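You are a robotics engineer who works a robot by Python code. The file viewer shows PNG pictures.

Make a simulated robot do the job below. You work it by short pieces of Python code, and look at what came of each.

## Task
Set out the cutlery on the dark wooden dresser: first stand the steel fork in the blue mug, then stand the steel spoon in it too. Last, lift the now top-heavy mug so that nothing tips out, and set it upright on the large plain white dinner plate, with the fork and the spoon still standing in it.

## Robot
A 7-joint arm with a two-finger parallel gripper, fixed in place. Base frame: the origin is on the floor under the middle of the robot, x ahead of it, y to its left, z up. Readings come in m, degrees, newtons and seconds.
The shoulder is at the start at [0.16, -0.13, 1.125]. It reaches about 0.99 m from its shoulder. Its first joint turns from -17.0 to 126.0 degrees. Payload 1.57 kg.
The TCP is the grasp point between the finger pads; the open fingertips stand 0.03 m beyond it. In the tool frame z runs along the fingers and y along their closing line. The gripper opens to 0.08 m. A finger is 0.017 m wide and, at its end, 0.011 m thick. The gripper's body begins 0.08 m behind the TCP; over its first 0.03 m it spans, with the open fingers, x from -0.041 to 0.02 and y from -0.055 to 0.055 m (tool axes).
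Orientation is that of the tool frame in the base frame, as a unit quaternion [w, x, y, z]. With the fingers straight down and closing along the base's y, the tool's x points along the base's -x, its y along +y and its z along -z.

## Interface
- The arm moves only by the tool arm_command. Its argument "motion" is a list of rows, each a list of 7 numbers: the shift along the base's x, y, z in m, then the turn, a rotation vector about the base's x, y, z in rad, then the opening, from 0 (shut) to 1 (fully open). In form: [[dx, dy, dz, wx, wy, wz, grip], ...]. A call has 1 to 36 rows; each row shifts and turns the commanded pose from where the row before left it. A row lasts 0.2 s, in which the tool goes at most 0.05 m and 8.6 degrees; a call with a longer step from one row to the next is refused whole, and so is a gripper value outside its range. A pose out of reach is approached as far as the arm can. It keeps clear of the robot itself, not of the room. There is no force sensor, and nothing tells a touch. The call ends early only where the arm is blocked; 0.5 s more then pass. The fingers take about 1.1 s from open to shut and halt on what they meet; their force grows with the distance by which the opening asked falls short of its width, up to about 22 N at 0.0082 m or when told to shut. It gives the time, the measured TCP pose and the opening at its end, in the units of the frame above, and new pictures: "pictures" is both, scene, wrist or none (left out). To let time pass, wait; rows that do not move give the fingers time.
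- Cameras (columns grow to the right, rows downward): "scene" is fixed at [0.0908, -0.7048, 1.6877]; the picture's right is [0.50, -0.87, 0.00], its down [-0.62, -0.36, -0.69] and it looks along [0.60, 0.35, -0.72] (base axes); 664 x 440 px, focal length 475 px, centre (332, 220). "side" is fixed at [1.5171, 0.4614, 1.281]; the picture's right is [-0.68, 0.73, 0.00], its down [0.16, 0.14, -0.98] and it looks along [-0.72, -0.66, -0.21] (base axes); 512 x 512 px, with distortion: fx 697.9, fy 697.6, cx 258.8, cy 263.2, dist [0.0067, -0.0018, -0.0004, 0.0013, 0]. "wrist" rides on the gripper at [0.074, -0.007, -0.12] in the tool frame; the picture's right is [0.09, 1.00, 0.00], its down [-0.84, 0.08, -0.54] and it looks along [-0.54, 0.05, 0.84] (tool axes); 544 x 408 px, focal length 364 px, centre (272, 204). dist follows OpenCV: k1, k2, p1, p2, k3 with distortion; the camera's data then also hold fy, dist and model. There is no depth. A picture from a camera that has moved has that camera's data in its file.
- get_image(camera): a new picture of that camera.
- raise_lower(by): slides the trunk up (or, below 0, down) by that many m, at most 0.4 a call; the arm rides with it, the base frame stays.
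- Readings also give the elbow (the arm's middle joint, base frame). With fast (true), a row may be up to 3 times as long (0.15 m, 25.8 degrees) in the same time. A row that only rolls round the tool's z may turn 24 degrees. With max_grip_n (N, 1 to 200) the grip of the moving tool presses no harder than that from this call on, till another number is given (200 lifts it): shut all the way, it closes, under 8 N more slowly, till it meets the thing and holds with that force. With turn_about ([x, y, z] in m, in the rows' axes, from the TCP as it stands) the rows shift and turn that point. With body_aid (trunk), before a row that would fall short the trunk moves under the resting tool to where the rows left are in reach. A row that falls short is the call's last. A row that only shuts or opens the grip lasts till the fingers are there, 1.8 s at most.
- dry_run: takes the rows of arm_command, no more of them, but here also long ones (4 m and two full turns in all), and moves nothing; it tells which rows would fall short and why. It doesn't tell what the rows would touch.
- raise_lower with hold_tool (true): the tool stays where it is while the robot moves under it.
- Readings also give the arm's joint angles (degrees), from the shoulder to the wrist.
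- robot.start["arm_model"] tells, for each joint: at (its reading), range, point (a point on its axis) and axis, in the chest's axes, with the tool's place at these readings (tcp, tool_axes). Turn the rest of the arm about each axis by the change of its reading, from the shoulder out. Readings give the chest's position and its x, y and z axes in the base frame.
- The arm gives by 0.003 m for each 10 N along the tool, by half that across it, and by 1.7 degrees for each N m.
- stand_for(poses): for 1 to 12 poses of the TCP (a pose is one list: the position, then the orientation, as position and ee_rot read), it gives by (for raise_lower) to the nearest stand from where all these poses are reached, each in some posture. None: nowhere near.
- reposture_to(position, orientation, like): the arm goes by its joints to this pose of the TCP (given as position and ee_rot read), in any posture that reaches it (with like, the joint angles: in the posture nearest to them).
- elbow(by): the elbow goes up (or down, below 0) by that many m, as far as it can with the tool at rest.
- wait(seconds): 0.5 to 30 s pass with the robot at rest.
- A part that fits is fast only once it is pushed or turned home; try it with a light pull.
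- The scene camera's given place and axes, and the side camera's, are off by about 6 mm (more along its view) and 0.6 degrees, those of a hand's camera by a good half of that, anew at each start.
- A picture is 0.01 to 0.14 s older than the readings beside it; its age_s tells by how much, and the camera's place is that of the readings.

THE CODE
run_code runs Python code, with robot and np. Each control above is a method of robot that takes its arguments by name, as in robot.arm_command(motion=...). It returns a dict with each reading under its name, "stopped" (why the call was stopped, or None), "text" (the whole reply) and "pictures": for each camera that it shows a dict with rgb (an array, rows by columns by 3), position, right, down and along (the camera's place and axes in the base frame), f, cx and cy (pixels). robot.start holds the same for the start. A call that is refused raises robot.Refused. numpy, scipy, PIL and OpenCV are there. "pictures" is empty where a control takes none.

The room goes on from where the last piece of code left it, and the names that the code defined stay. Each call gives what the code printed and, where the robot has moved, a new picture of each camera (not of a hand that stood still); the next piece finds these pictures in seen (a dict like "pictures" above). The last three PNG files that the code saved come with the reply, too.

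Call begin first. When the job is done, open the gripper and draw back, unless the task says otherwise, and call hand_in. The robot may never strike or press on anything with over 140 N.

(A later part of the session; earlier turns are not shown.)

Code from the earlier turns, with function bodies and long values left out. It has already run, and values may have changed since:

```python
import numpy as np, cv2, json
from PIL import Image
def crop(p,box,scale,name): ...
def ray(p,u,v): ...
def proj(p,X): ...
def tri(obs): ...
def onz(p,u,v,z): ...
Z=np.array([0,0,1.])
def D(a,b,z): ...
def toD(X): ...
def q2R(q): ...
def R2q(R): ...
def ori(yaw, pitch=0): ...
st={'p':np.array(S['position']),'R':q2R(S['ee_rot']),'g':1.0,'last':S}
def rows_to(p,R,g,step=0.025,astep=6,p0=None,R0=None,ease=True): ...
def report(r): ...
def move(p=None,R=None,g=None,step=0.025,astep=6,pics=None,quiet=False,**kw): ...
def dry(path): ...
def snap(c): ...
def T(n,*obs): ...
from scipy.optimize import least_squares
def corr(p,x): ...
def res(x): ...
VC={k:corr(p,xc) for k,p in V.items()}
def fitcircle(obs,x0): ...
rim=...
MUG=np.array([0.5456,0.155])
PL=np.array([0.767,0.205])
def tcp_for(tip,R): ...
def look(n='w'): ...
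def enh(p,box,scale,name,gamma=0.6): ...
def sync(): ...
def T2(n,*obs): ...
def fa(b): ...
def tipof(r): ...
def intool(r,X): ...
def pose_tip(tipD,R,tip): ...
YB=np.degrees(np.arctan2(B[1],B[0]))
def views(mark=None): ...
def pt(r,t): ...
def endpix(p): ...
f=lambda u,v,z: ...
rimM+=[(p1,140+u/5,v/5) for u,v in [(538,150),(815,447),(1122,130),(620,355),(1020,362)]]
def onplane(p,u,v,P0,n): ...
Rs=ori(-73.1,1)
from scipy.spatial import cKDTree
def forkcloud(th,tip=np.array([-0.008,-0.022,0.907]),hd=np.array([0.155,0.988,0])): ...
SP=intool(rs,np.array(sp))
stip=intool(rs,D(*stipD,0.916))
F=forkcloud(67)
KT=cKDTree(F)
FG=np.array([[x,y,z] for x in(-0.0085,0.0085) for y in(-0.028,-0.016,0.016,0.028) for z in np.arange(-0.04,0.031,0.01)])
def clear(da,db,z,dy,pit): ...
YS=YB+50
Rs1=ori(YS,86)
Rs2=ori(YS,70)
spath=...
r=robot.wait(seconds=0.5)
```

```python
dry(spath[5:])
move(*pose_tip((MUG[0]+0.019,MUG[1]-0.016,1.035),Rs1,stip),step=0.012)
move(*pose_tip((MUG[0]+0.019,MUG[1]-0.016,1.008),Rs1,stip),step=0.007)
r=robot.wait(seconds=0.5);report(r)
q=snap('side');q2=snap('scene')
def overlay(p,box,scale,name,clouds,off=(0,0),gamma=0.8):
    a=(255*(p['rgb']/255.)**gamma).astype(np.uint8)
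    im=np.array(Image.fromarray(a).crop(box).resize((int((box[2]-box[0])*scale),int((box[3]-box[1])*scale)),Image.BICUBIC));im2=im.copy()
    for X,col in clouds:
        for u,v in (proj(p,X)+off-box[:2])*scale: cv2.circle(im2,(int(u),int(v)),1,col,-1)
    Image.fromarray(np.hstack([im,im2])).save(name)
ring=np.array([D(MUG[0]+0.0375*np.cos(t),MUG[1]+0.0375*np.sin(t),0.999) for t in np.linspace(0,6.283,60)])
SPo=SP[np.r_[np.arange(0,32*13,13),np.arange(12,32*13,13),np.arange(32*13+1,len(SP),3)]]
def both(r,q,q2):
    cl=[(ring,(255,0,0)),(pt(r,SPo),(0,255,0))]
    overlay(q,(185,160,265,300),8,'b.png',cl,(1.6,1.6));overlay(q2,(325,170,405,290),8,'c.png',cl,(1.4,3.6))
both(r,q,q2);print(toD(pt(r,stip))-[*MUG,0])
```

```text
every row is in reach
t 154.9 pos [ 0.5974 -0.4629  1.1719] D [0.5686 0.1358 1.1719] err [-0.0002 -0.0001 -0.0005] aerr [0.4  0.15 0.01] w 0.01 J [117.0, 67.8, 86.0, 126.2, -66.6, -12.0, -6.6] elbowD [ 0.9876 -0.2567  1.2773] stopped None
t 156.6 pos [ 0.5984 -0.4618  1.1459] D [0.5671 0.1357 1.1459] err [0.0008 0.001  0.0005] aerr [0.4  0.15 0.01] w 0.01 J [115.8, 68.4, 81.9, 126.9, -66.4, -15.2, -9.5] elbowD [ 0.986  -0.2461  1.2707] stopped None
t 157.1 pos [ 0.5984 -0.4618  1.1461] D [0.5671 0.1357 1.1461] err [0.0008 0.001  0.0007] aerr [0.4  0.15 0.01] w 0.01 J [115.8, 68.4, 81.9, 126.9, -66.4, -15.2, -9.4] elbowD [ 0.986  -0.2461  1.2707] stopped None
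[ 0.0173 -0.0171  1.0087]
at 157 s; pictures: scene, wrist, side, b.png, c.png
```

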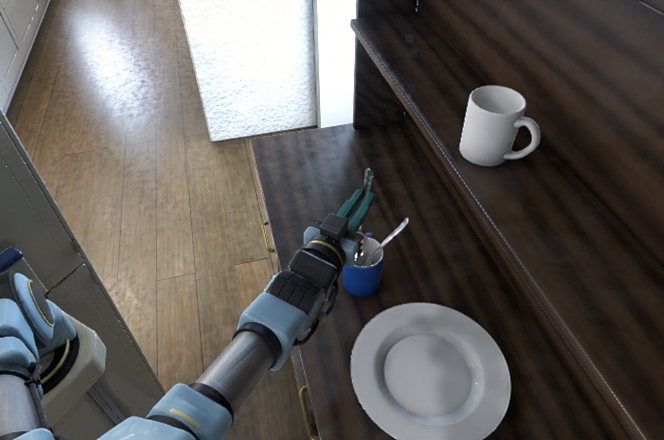

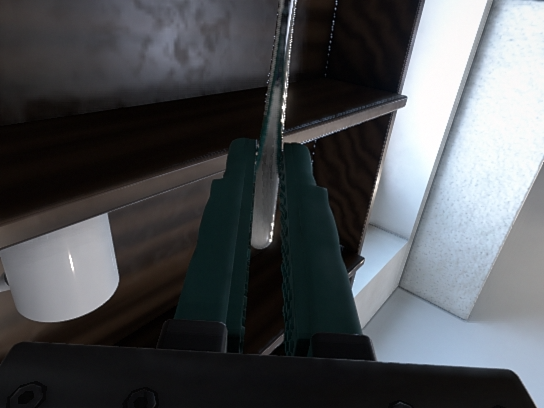

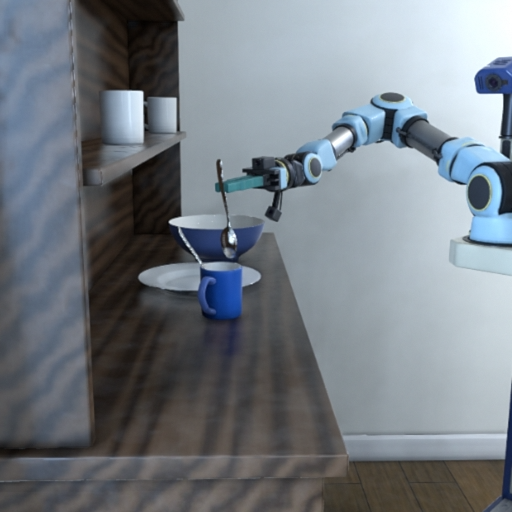

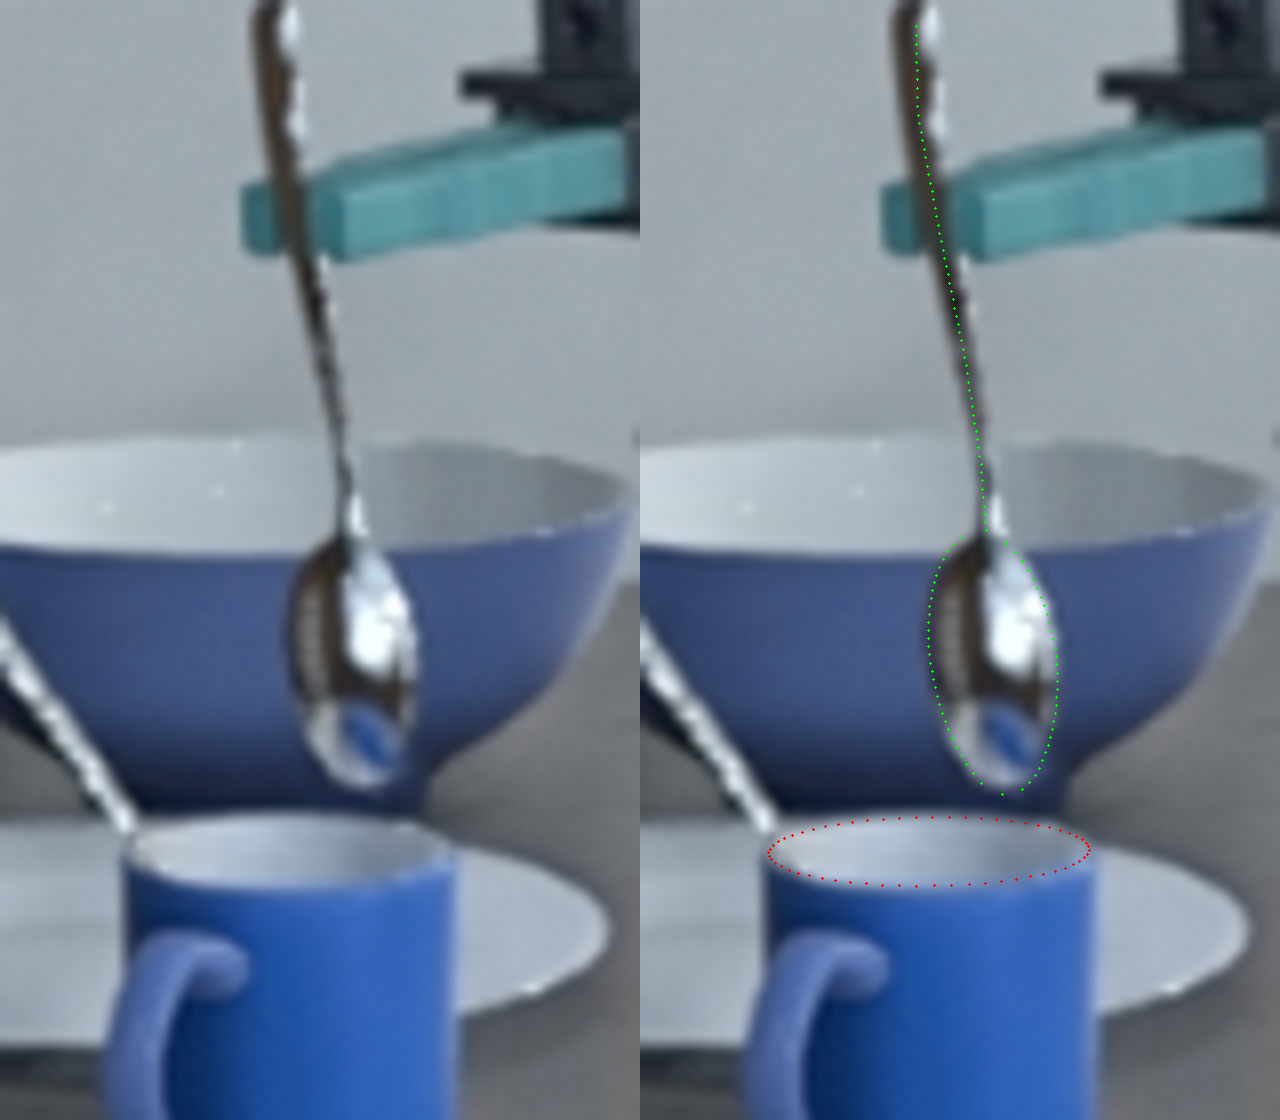

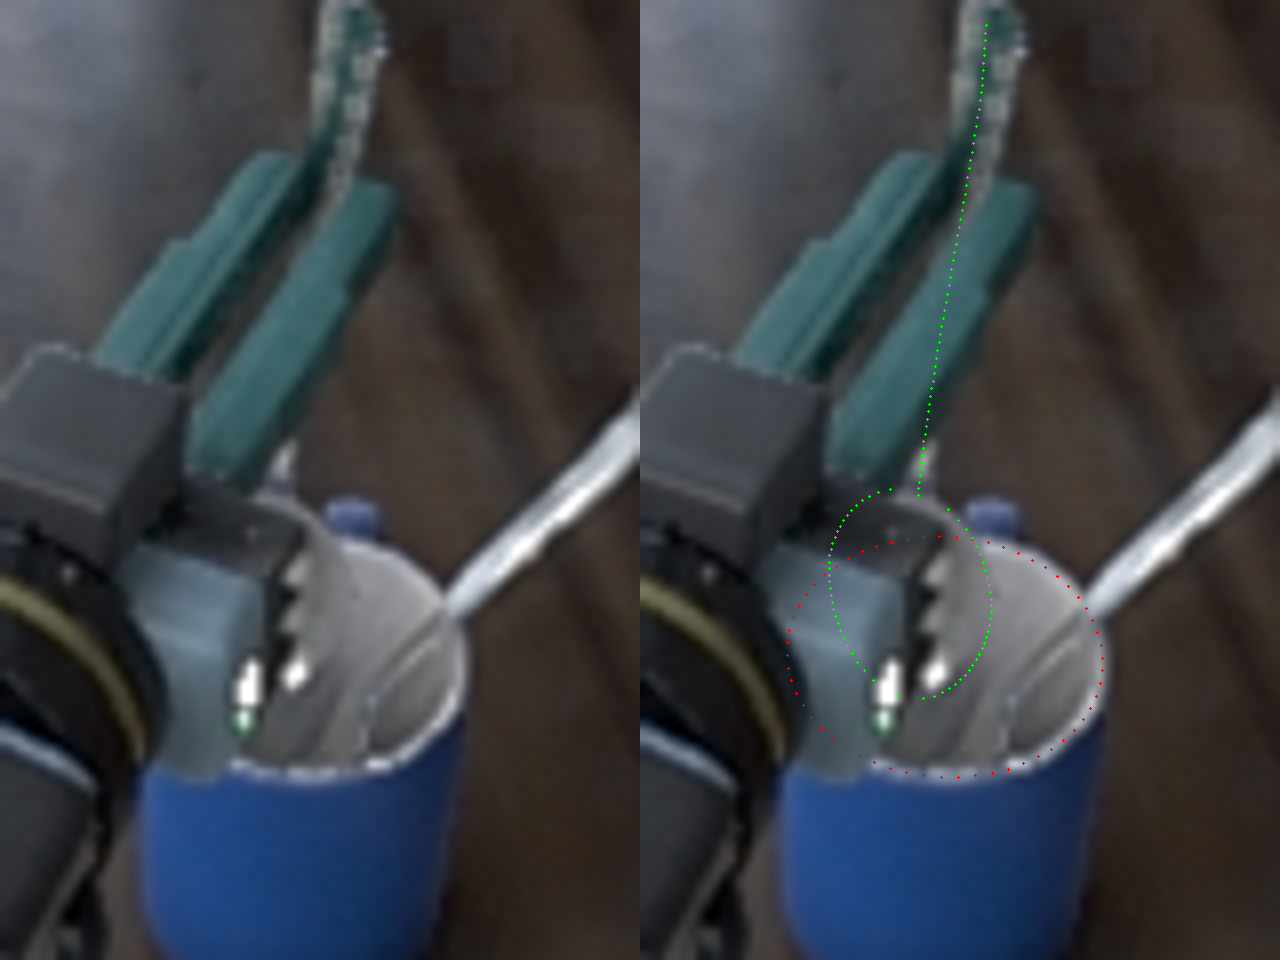

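```python
for da,db,z in ((0.017,-0.013,0.99),(0.017,-0.013,0.955),(0.019,-0.0155,0.925)):
    r=move(*pose_tip((MUG[0]+da,MUG[1]+db,z),Rs1,stip),step=0.007);print(toD(pt(r,stip))-[*MUG,0])
    assert np.linalg.norm(np.array(r['position'])-st['p'])<0.005
r=robot.wait(seconds=0.5);report(r)
q=snap('side');q2=snap('scene')
def both(r,q,q2):
    cl=[(ring,(255,0,0)),(pt(r,SPo),(0,255,0))]
    overlay(q,(170,195,260,325),7,'b.png',cl,(1.6,1.6));overlay(q2,(325,190,415,300),7,'c.png',cl,(1.4,3.6))
both(r,q,q2)
```

```text
t 158.7 pos [ 0.6014 -0.4636  1.1277] D [0.5663 0.1391 1.1277] err [ 0.0003 -0.0001  0.0003] aerr [0.4  0.15 0.01] w 0.01 J [114.5, 69.4, 79.3, 126.6, -66.6, -16.8, -11.2] elbowD [ 0.9894 -0.2365  1.2628] stopped None
[ 0.0164 -0.0137  0.9903]
t 160.6 pos [ 0.6006 -0.4645  1.0918] D [0.5675 0.1391 1.0918] err [-0.0005 -0.001  -0.0006] aerr [ 0.47  0.24 -0.07] w 0.01 J [112.9, 71.8, 74.7, 126.6, -67.6, -19.4, -14.4] elbowD [ 0.9884 -0.2273  1.2437] stopped None
[ 0.0177 -0.0139  0.9544]
t 162.6 pos [ 0.5976 -0.4626  1.0624] D [0.5683 0.1357 1.0624] err [-0.0003  0.0005  0.    ] aerr [0.4  0.23 0.01] w 0.01 J [112.4, 74.4, 71.4, 126.5, -69.3, -20.9, -16.6] elbowD [ 0.9939 -0.2192  1.222 ] stopped None
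[ 0.0186 -0.0172  0.925 ]
t 163.1 pos [ 0.5977 -0.4625  1.0625] D [0.5681 0.1357 1.0625] err [-0.0002  0.0006  0.0001] aerr [ 0.39  0.15 -0.15] w 0.01 J [112.4, 74.4, 71.4, 126.6, -69.3, -20.9, -16.6] elbowD [ 0.9939 -0.2192  1.222 ] stopped None
at 163 s; pictures: scene, wrist, side, b.png, c.png
```

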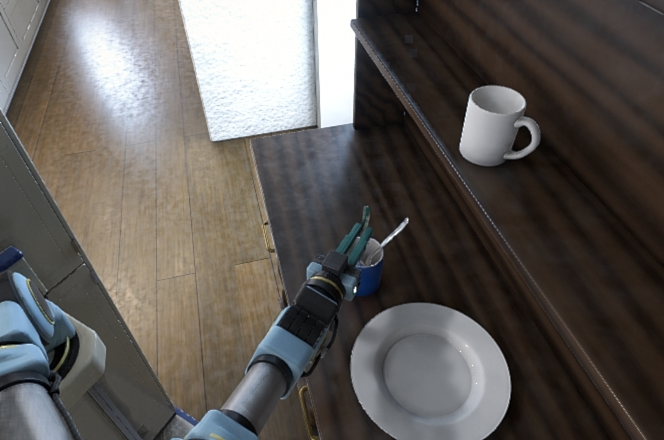

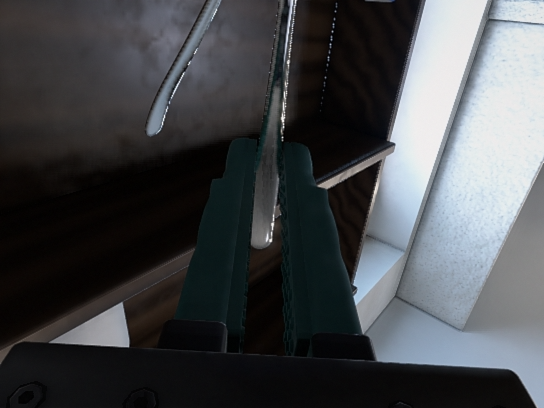

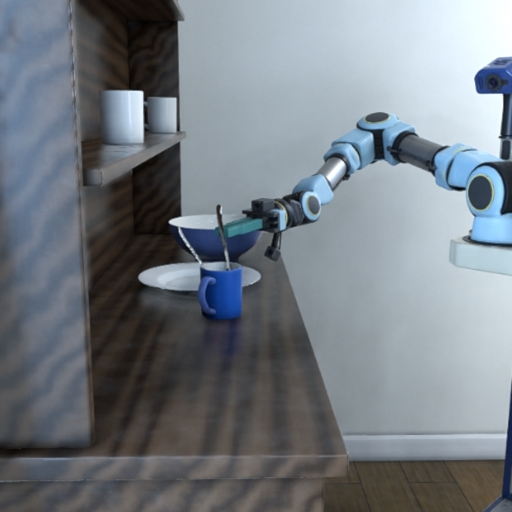

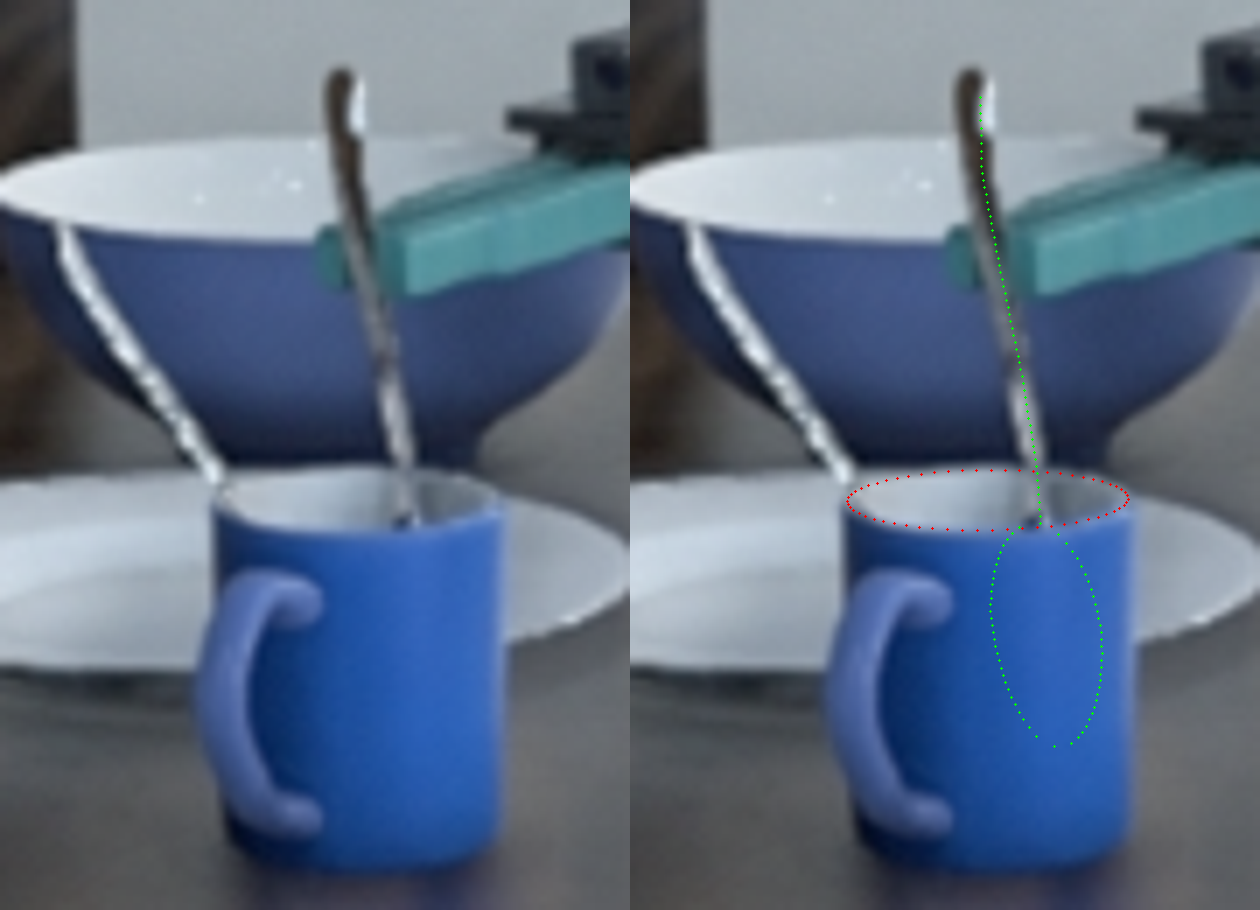

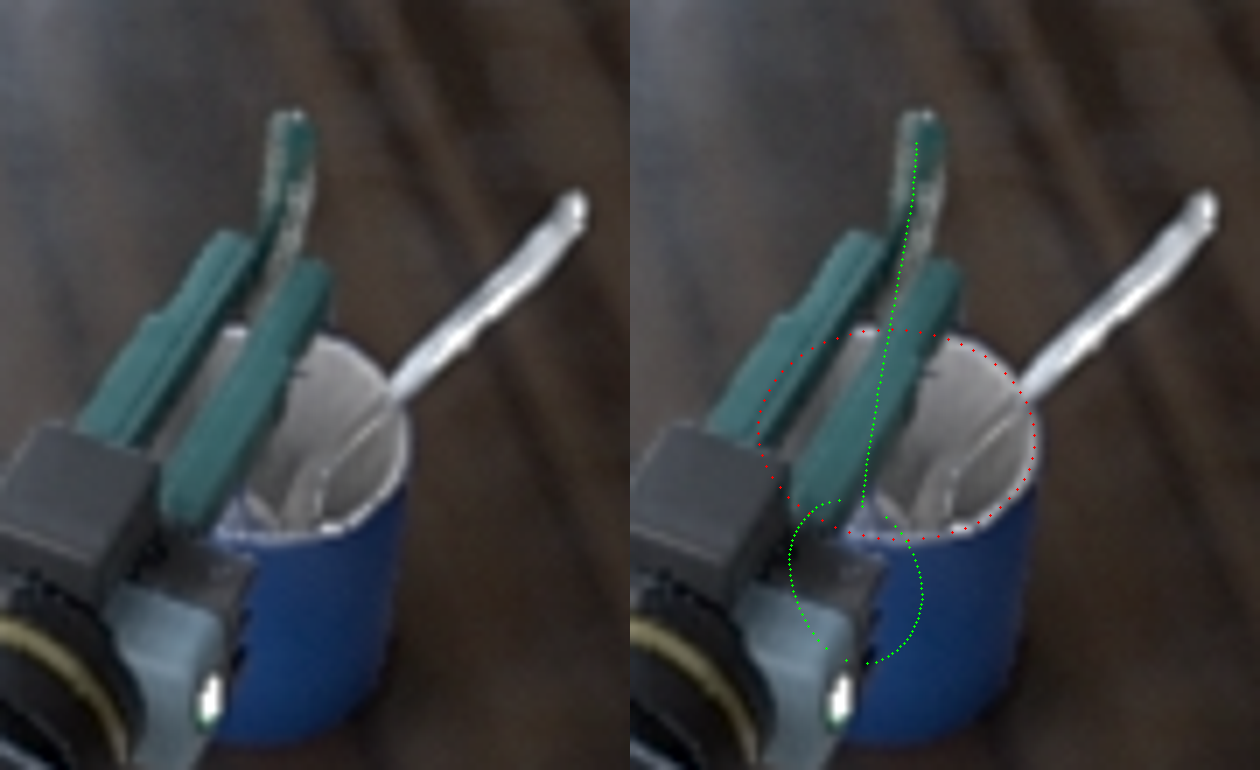

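```python
tg=pose_tip((MUG[0]+0.0235,MUG[1]-0.017,0.913),Rs2,stip)
dry([tg])
r=move(*pose_tip((MUG[0]+0.0215,MUG[1]-0.016,0.918),ori(YS,78),stip),step=0.005,astep=2)
r=move(*tg,step=0.005,astep=2)
r=robot.wait(seconds=0.5);print(toD(pt(r,stip))-[*MUG,0])
q=snap('side');q2=snap('scene');both(r,q,q2)
```

```text
every row is in reach
t 165.0 pos [ 0.6143 -0.4641  1.0544] D [0.5574 0.1485 1.0544] err [-0.0006 -0.0011 -0.0003] aerr [0.09 0.11 0.2 ] w 0.01 J [108.2, 67.5, 69.7, 124.8, -62.8, -17.5, -16.6] elbowD [ 0.9644 -0.2023  1.2707] stopped None
t 166.8 pos [ 0.6298 -0.4627  1.046 ] D [0.5454 0.1584 1.046 ] err [-0.0018 -0.0005 -0.0004] aerr [ 0.34 -0.01  0.12] w 0.01 J [103.7, 61.7, 68.0, 122.5, -57.8, -12.7, -14.8] elbowD [ 0.9334 -0.1865  1.3049] stopped None
[ 0.0248 -0.0185  0.9126]
at 167 s; pictures: scene, wrist, side, b.png, c.png
```

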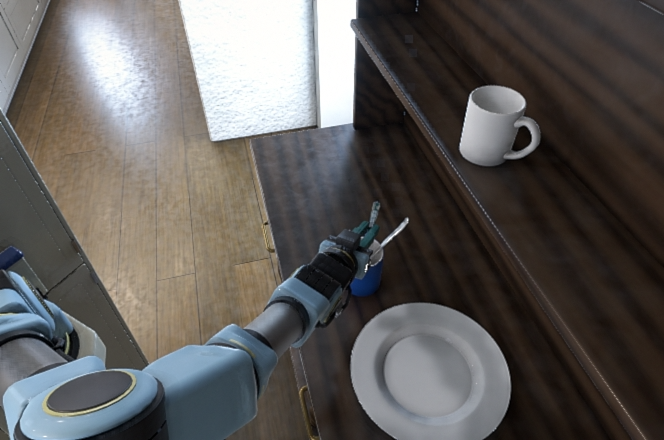

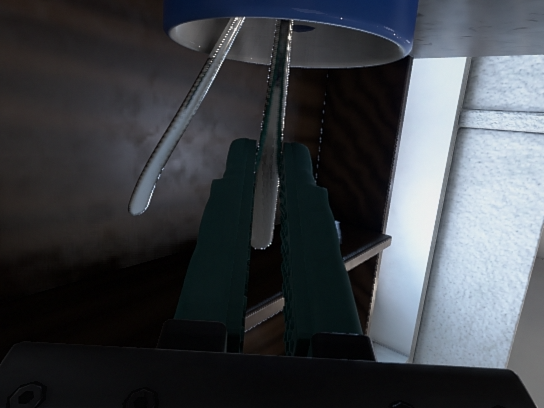

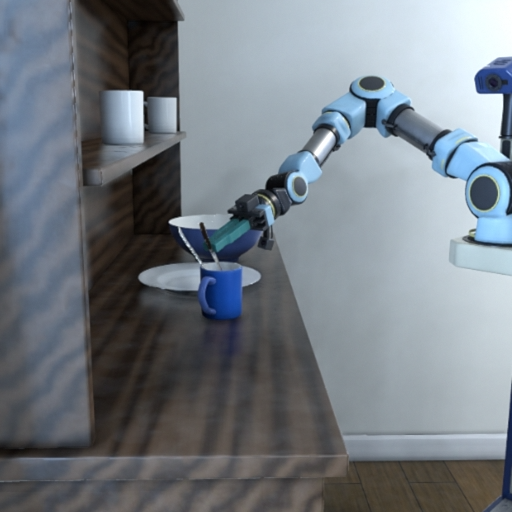

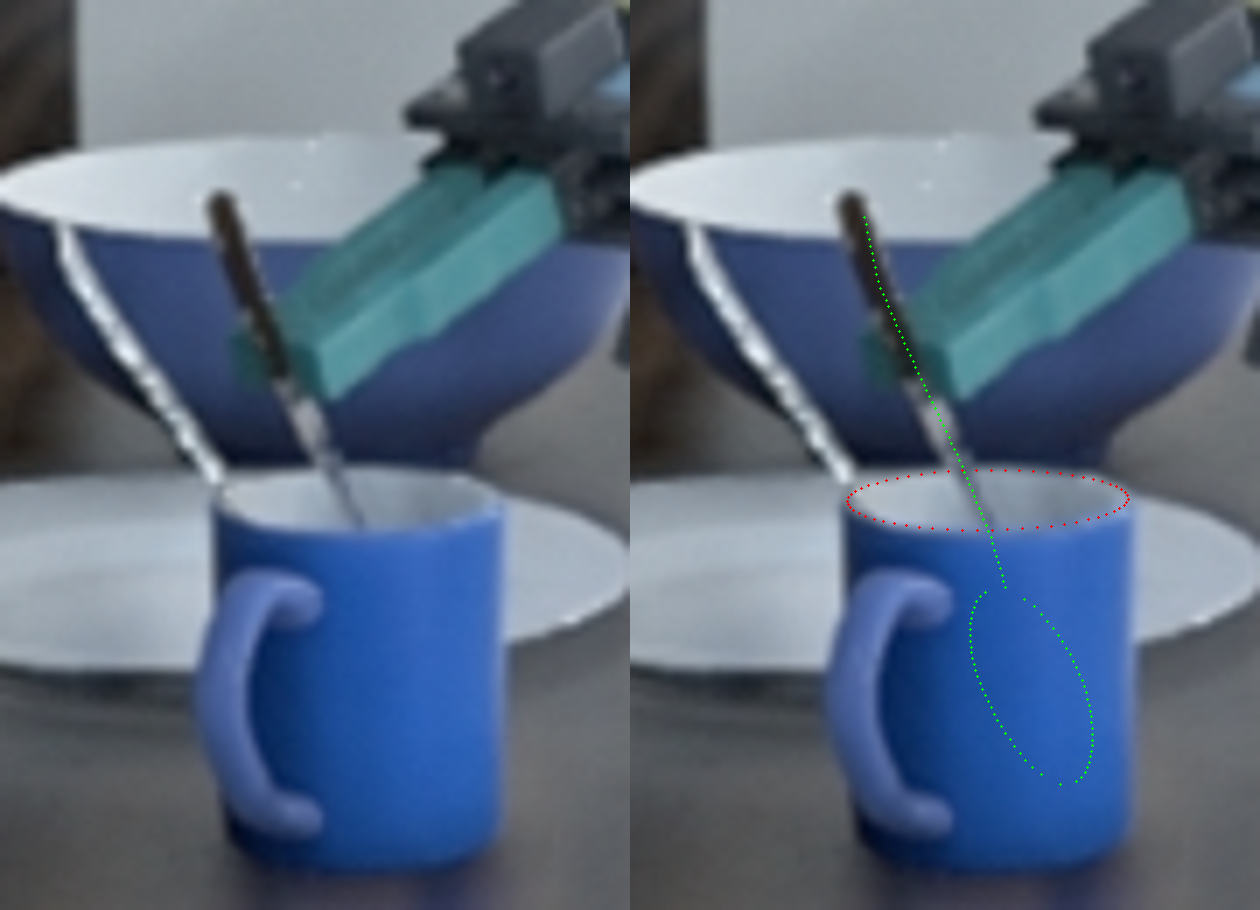

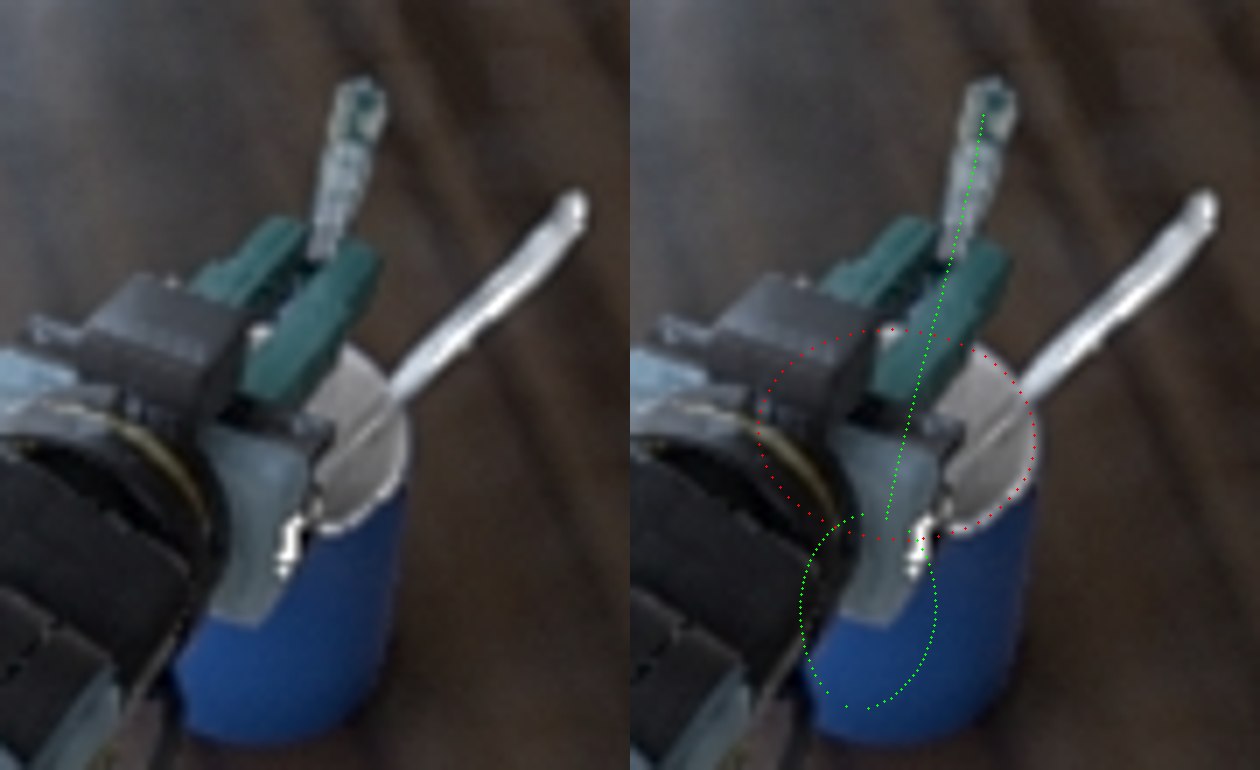

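```python
Rs3=ori(YS+2,62)
print(np.round(clear(0.0245,-0.018,0.908,52,62),4))
r=move(*pose_tip((MUG[0]+0.0238,MUG[1]-0.0172,0.912),Rs3,stip),step=0.004,astep=2)
p0=look('t')
r=move(*pose_tip((MUG[0]+0.0238,MUG[1]-0.0172,0.9075),Rs3,stip),step=0.002)
r=robot.wait(seconds=0.5);print(toD(pt(r,stip))-[*MUG,0])
p1=look('t')
move(g=0.18);robot.wait(seconds=0.8);move(g=0.25);robot.wait(seconds=0.6)
p2=look('t')
move(st['p']-Rs3.apply([0,0,0.06])+[0,0,0.015],step=0.012)
r=robot.wait(seconds=0.5)
p3=look('t')
crop(np.hstack([(255*(p['rgb'][0:290,110:420]/255.)**0.6).astype(np.uint8) for p in (p0,p1,p2,p3)]),(0,0,1240,290),1.4,'a.png')
q,q2=views()
```

```text
[0.0014 0.0041 0.0038 0.0139]
t 169.2 pos [ 0.649  -0.4593  1.038 ] D [0.5294 0.1694 1.038 ] err [-0.0003 -0.0003 -0.0015] aerr [0.15 0.04 0.05] w 0.01 J [99.8, 59.8, 68.9, 118.5, -56.9, -2.9, -12.7] elbowD [ 0.9138 -0.1718  1.318 ] stopped None
t 170.4 pos [ 0.6479 -0.4586  1.0353] D [0.5296 0.1682 1.0353] err [-0.0014  0.0004  0.0003] aerr [-0.01  0.03  0.09] w 0.01 J [99.3, 59.6, 68.0, 118.6, -56.8, -3.8, -12.9] elbowD [ 0.9111 -0.1678  1.3192] stopped None
[ 0.0246 -0.0184  0.9077]
t 171.5 pos [ 0.6481 -0.4593  1.0338] D [0.53   0.1688 1.0338] err [-0.0012 -0.0003 -0.0012] aerr [ 0.35  0.31 -0.09] w 0.014 J [99.4, 60.2, 68.5, 118.3, -56.8, -2.8, -12.7] elbowD [ 0.9154 -0.1707  1.3157] stopped None
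t 172.9 pos [ 0.6491 -0.4601  1.0343] D [0.5298 0.1701 1.0343] err [-0.0002 -0.0011 -0.0007] aerr [ 0.21  0.05 -0.05] w 0.02 J [99.4, 59.8, 68.2, 118.6, -56.8, -3.5, -12.8] elbowD [ 0.912  -0.1688  1.3181] stopped None
t 175.6 pos [ 0.5959 -0.466   1.0769] D [0.5719 0.1369 1.0769] err [-0.0007 -0.0009 -0.0013] aerr [ 0.2   0.14 -0.04] w 0.02 J [112.0, 63.0, 80.5, 122.8, -57.0, 6.6, -14.5] elbowD [ 0.9647 -0.2301  1.3028] stopped None
at 176 s; pictures: scene, wrist, side, a.png, b.png, c.png
```

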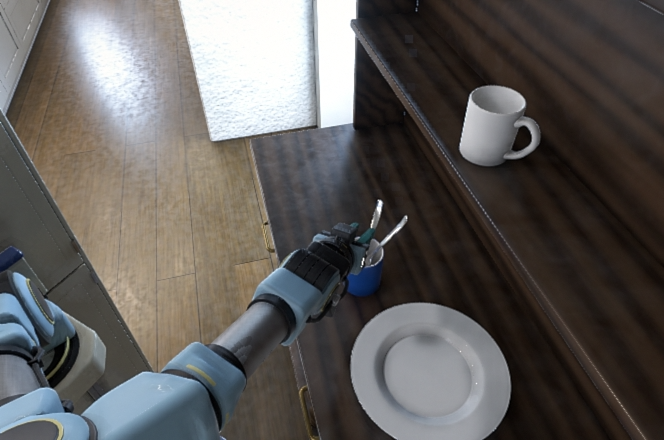

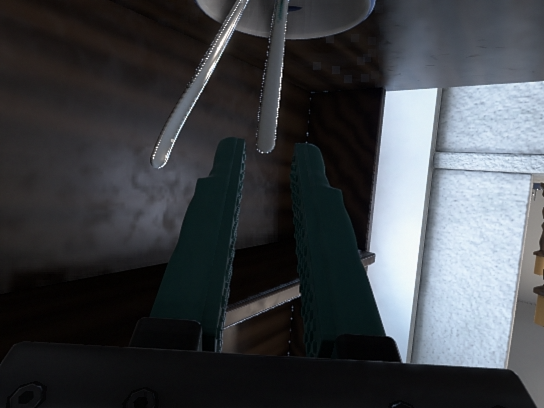

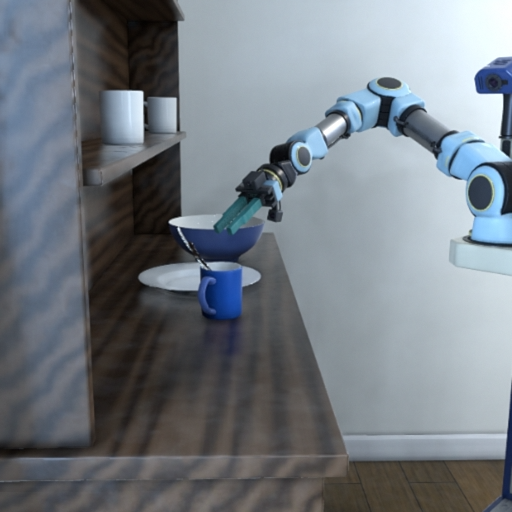

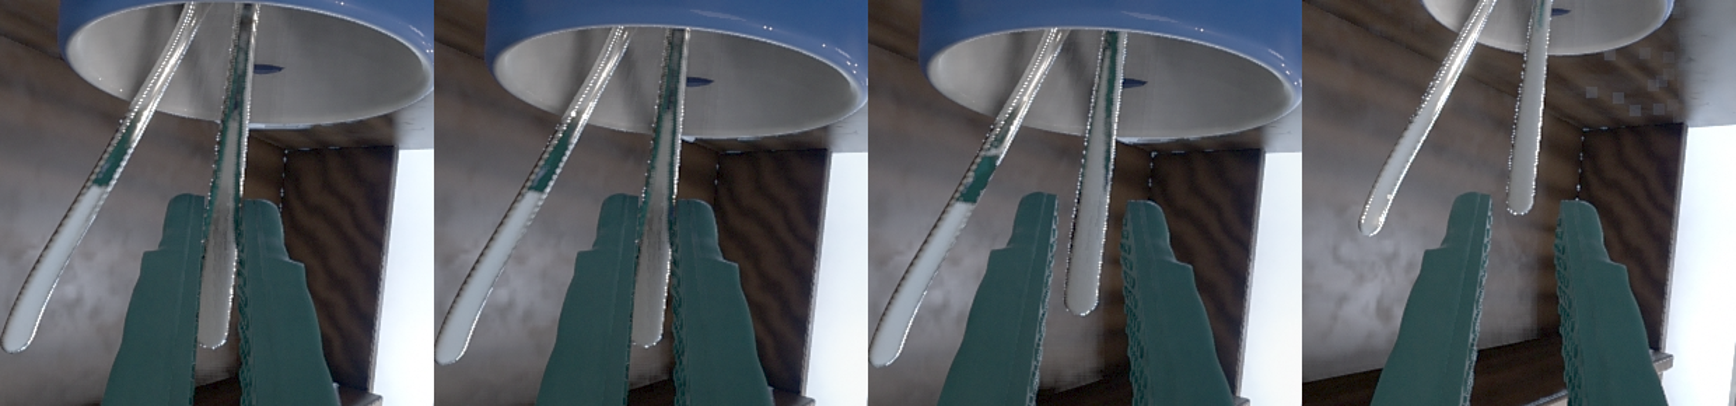

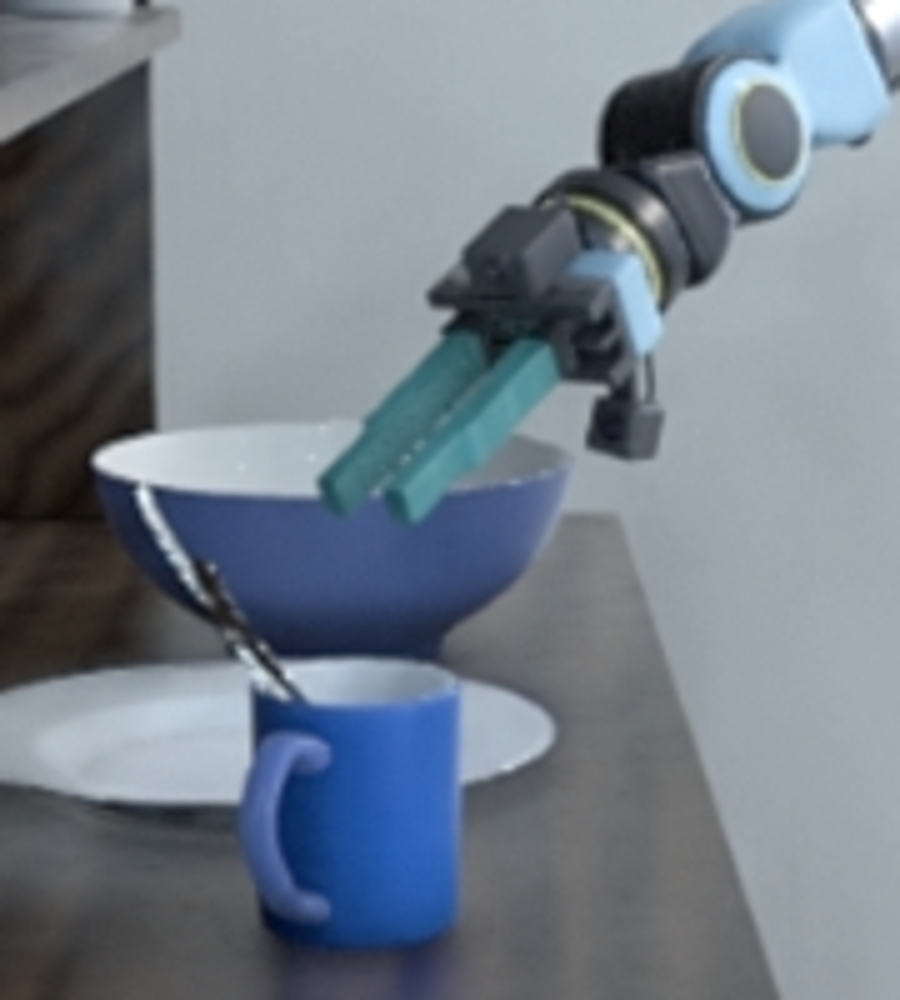

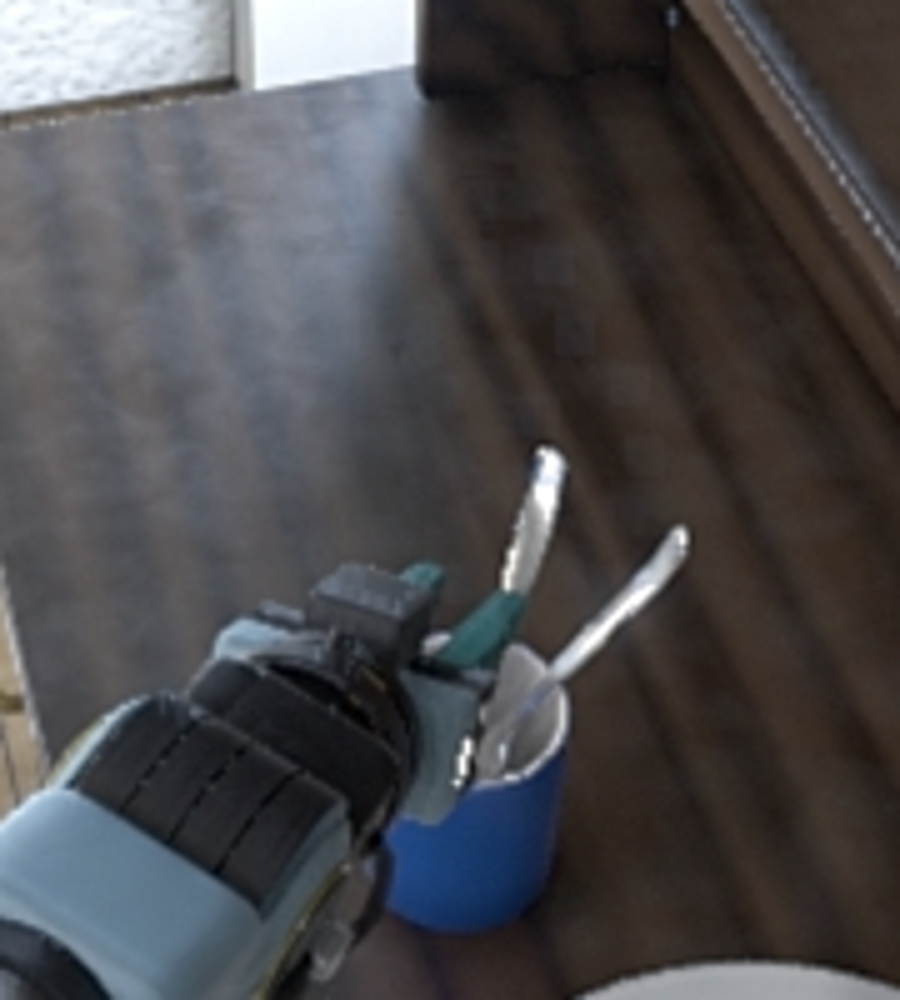

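```python
pth=[(D(0.56,0.10,1.16),ori(YS,55)),(D(0.50,0.10,1.17),ori(YS,8)),(D(0.50,0.11,1.16),ori(-45,0)),(D(0.54,0.115,1.15),ori(-100,0))]
dry(pth)
for p_,R_ in pth:
    r=move(p_,R_,step=0.025,astep=6,g=0.6);assert np.linalg.norm(np.array(r['position'])-st['p'])<0.006
r=robot.wait(seconds=0.5)
p=look('M3');enh(p,(160,0,440,220),4.5,'a.png',0.7)
```

```text
every row is in reach
t 177.9 pos [ 0.5797 -0.432   1.1588] D [0.5595 0.1013 1.1588] err [ 0.0013 -0.0006 -0.0012] aerr [ 0.12  0.28 -0.13] w 0.048 J [117.8, 51.7, 93.7, 124.2, -48.0, 17.5, -8.4] elbowD [ 0.9336 -0.2737  1.3789] stopped None
t 180.7 pos [ 0.6207 -0.3901  1.169 ] D [0.5009 0.1003 1.169 ] err [-0.0005 -0.0008 -0.001 ] aerr [-0.07 -0.04 -0.23] w 0.048 J [82.2, 38.5, 77.9, 95.8, -38.2, 70.0, -2.7] elbowD [ 0.77   -0.1792  1.439 ] stopped None
t 183.6 pos [ 0.6285 -0.3969  1.159 ] D [0.5001 0.1106 1.159 ] err [ 0.0003 -0.0005 -0.001 ] aerr [ 0.36 -0.03 -0.28] w 0.048 J [70.0, 35.1, 61.5, 89.1, -31.3, 74.8, 40.8] elbowD [ 0.714  -0.1685  1.4471] stopped None
t 186.6 pos [ 0.603  -0.4281  1.1482] D [0.5402 0.1149 1.1482] err [-0.0002 -0.0001 -0.0018] aerr [ 0.13 -0.34 -0.14] w 0.048 J [67.9, 29.5, 48.4, 91.5, -23.0, 69.4, 85.1] elbowD [ 0.7061 -0.1931  1.4643] stopped None
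at 187 s; pictures: scene, wrist, side, a.png
```

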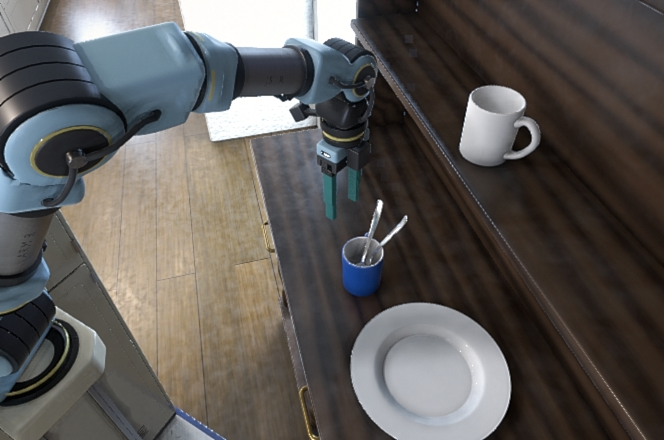

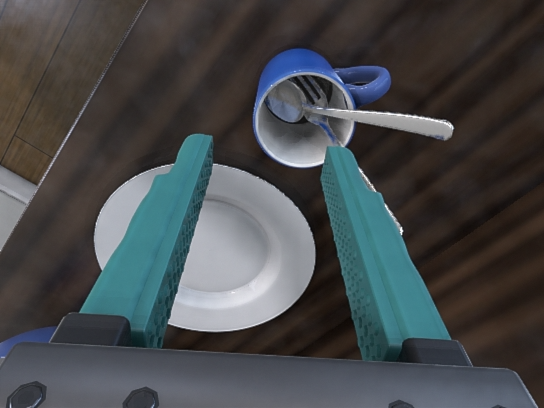

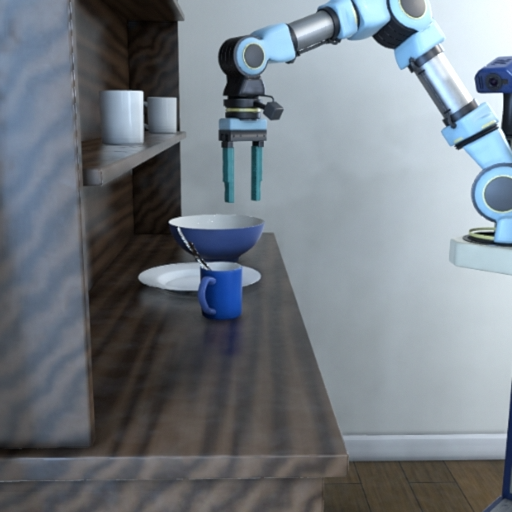

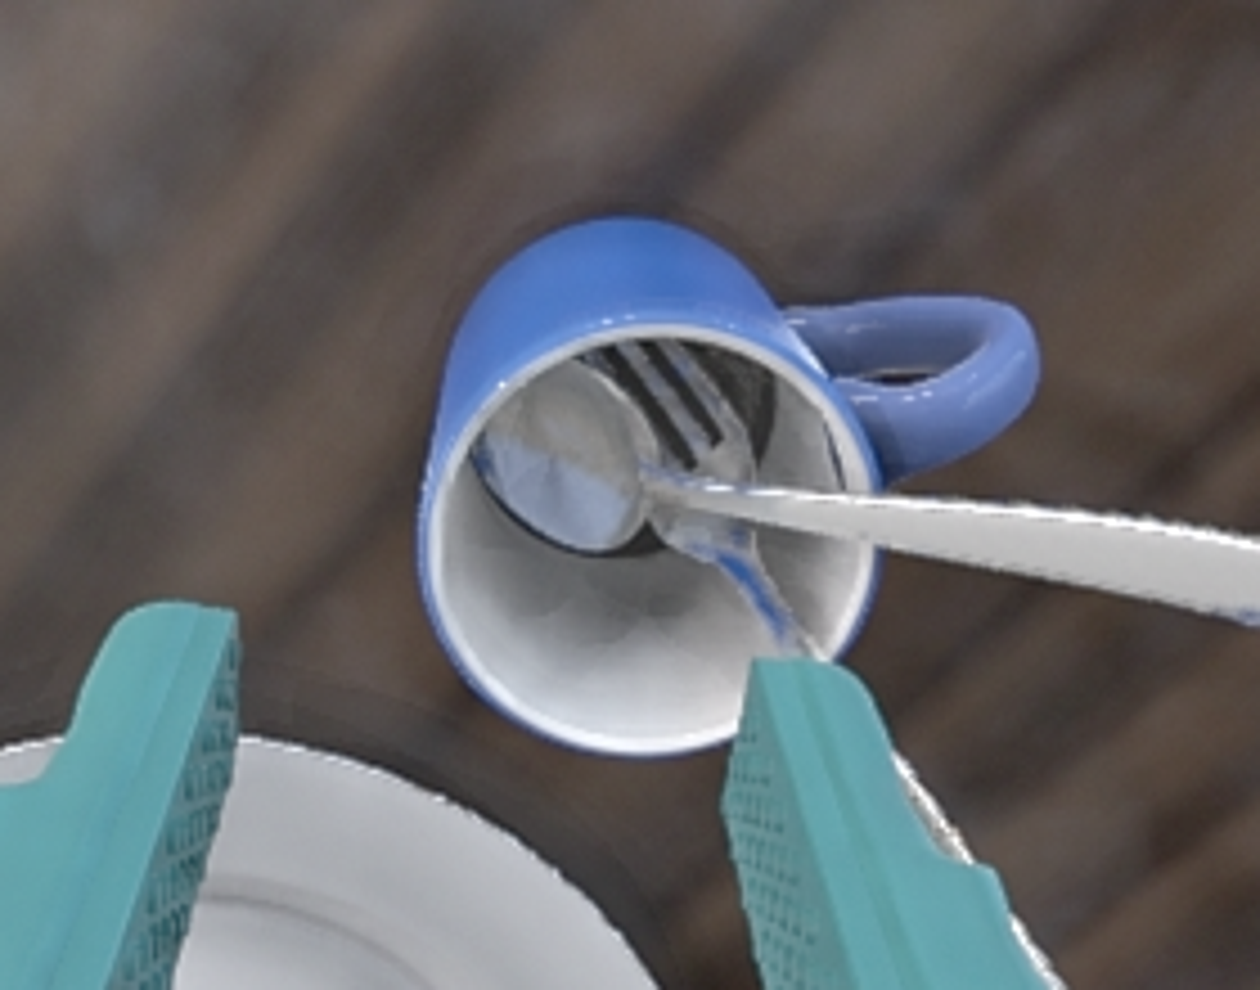

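```python
p=VC['M3']
rim3=[(p,160+u/4.5,v/4.5) for u,v in [(427,540),(650,324),(872,520),(650,753),(495,388),(805,380),(490,700),(840,650)]]
print(fitcircle(rim+rimM+rim3,[0.55,0.15,1.0,0.04]))
X=np.array([toD(onz(*o,0.999)) for o in rim3])[:,:2]
s_=least_squares(lambda x:np.hypot(*(X-x[:2]).T)-x[2],[0.55,0.15,0.04]);print(s_.x)
hd=YB+38;u=np.array([np.cos(np.radians(hd)),np.sin(np.radians(hd)),0])
Rm=ori(hd-90,0)
pin=D(*MUG,0)-0.0368*u
def pz(z,base=None): return (pin if base is None else base)+Z*(z+0.03)
pin2=D(*PL,0)-0.0368*u
dry([(pz(1.01),Rm),(pz(0.955),Rm),(pz(1.0),Rm),(pz(1.0,pin2),Rm),(pz(0.96,pin2),Rm)])
move(pz(1.09),Rm,step=0.015,g=0.3)
move(pz(1.008),Rm,step=0.012)
r=robot.wait(seconds=0.5);report(r)
p=look('M4');enh(p,(140,0,480,260),3.5,'a.png',0.7)
q,q2=views()
```

```text
(array([0.5457, 0.1548, 0.9986, 0.0383]), np.float64(0.0020574114251793105))
[0.5453 0.1552 0.0382]
every row is in reach
t 188.7 pos [ 0.5903 -0.4574  1.1187] D [0.5698 0.1269 1.1187] err [-0.0005 -0.0017 -0.0013] aerr [ 0.16 -0.01 -0.14] w 0.0239 J [70.7, 32.5, 48.4, 92.5, -25.6, 66.8, 81.2] elbowD [ 0.7233 -0.1801  1.4558] stopped None
t 191.0 pos [ 0.591  -0.4562  1.0373] D [0.5685 0.1265 1.0373] err [ 0.0002 -0.0005 -0.0007] aerr [ 0.16 -0.01 -0.14] w 0.0239 J [68.4, 37.6, 44.6, 98.3, -30.3, 57.0, 84.9] elbowD [ 0.7249 -0.1494  1.4282] stopped None
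t 191.5 pos [ 0.5911 -0.4563  1.0374] D [0.5685 0.1266 1.0374] err [ 0.0003 -0.0006 -0.0006] aerr [ 0.32 -0.02 -0.3 ] w 0.0239 J [68.4, 37.6, 44.6, 98.3, -30.3, 57.0, 84.9] elbowD [ 0.7249 -0.1494  1.4282] stopped None
at 192 s; pictures: scene, wrist, side, a.png, b.png, c.png
```

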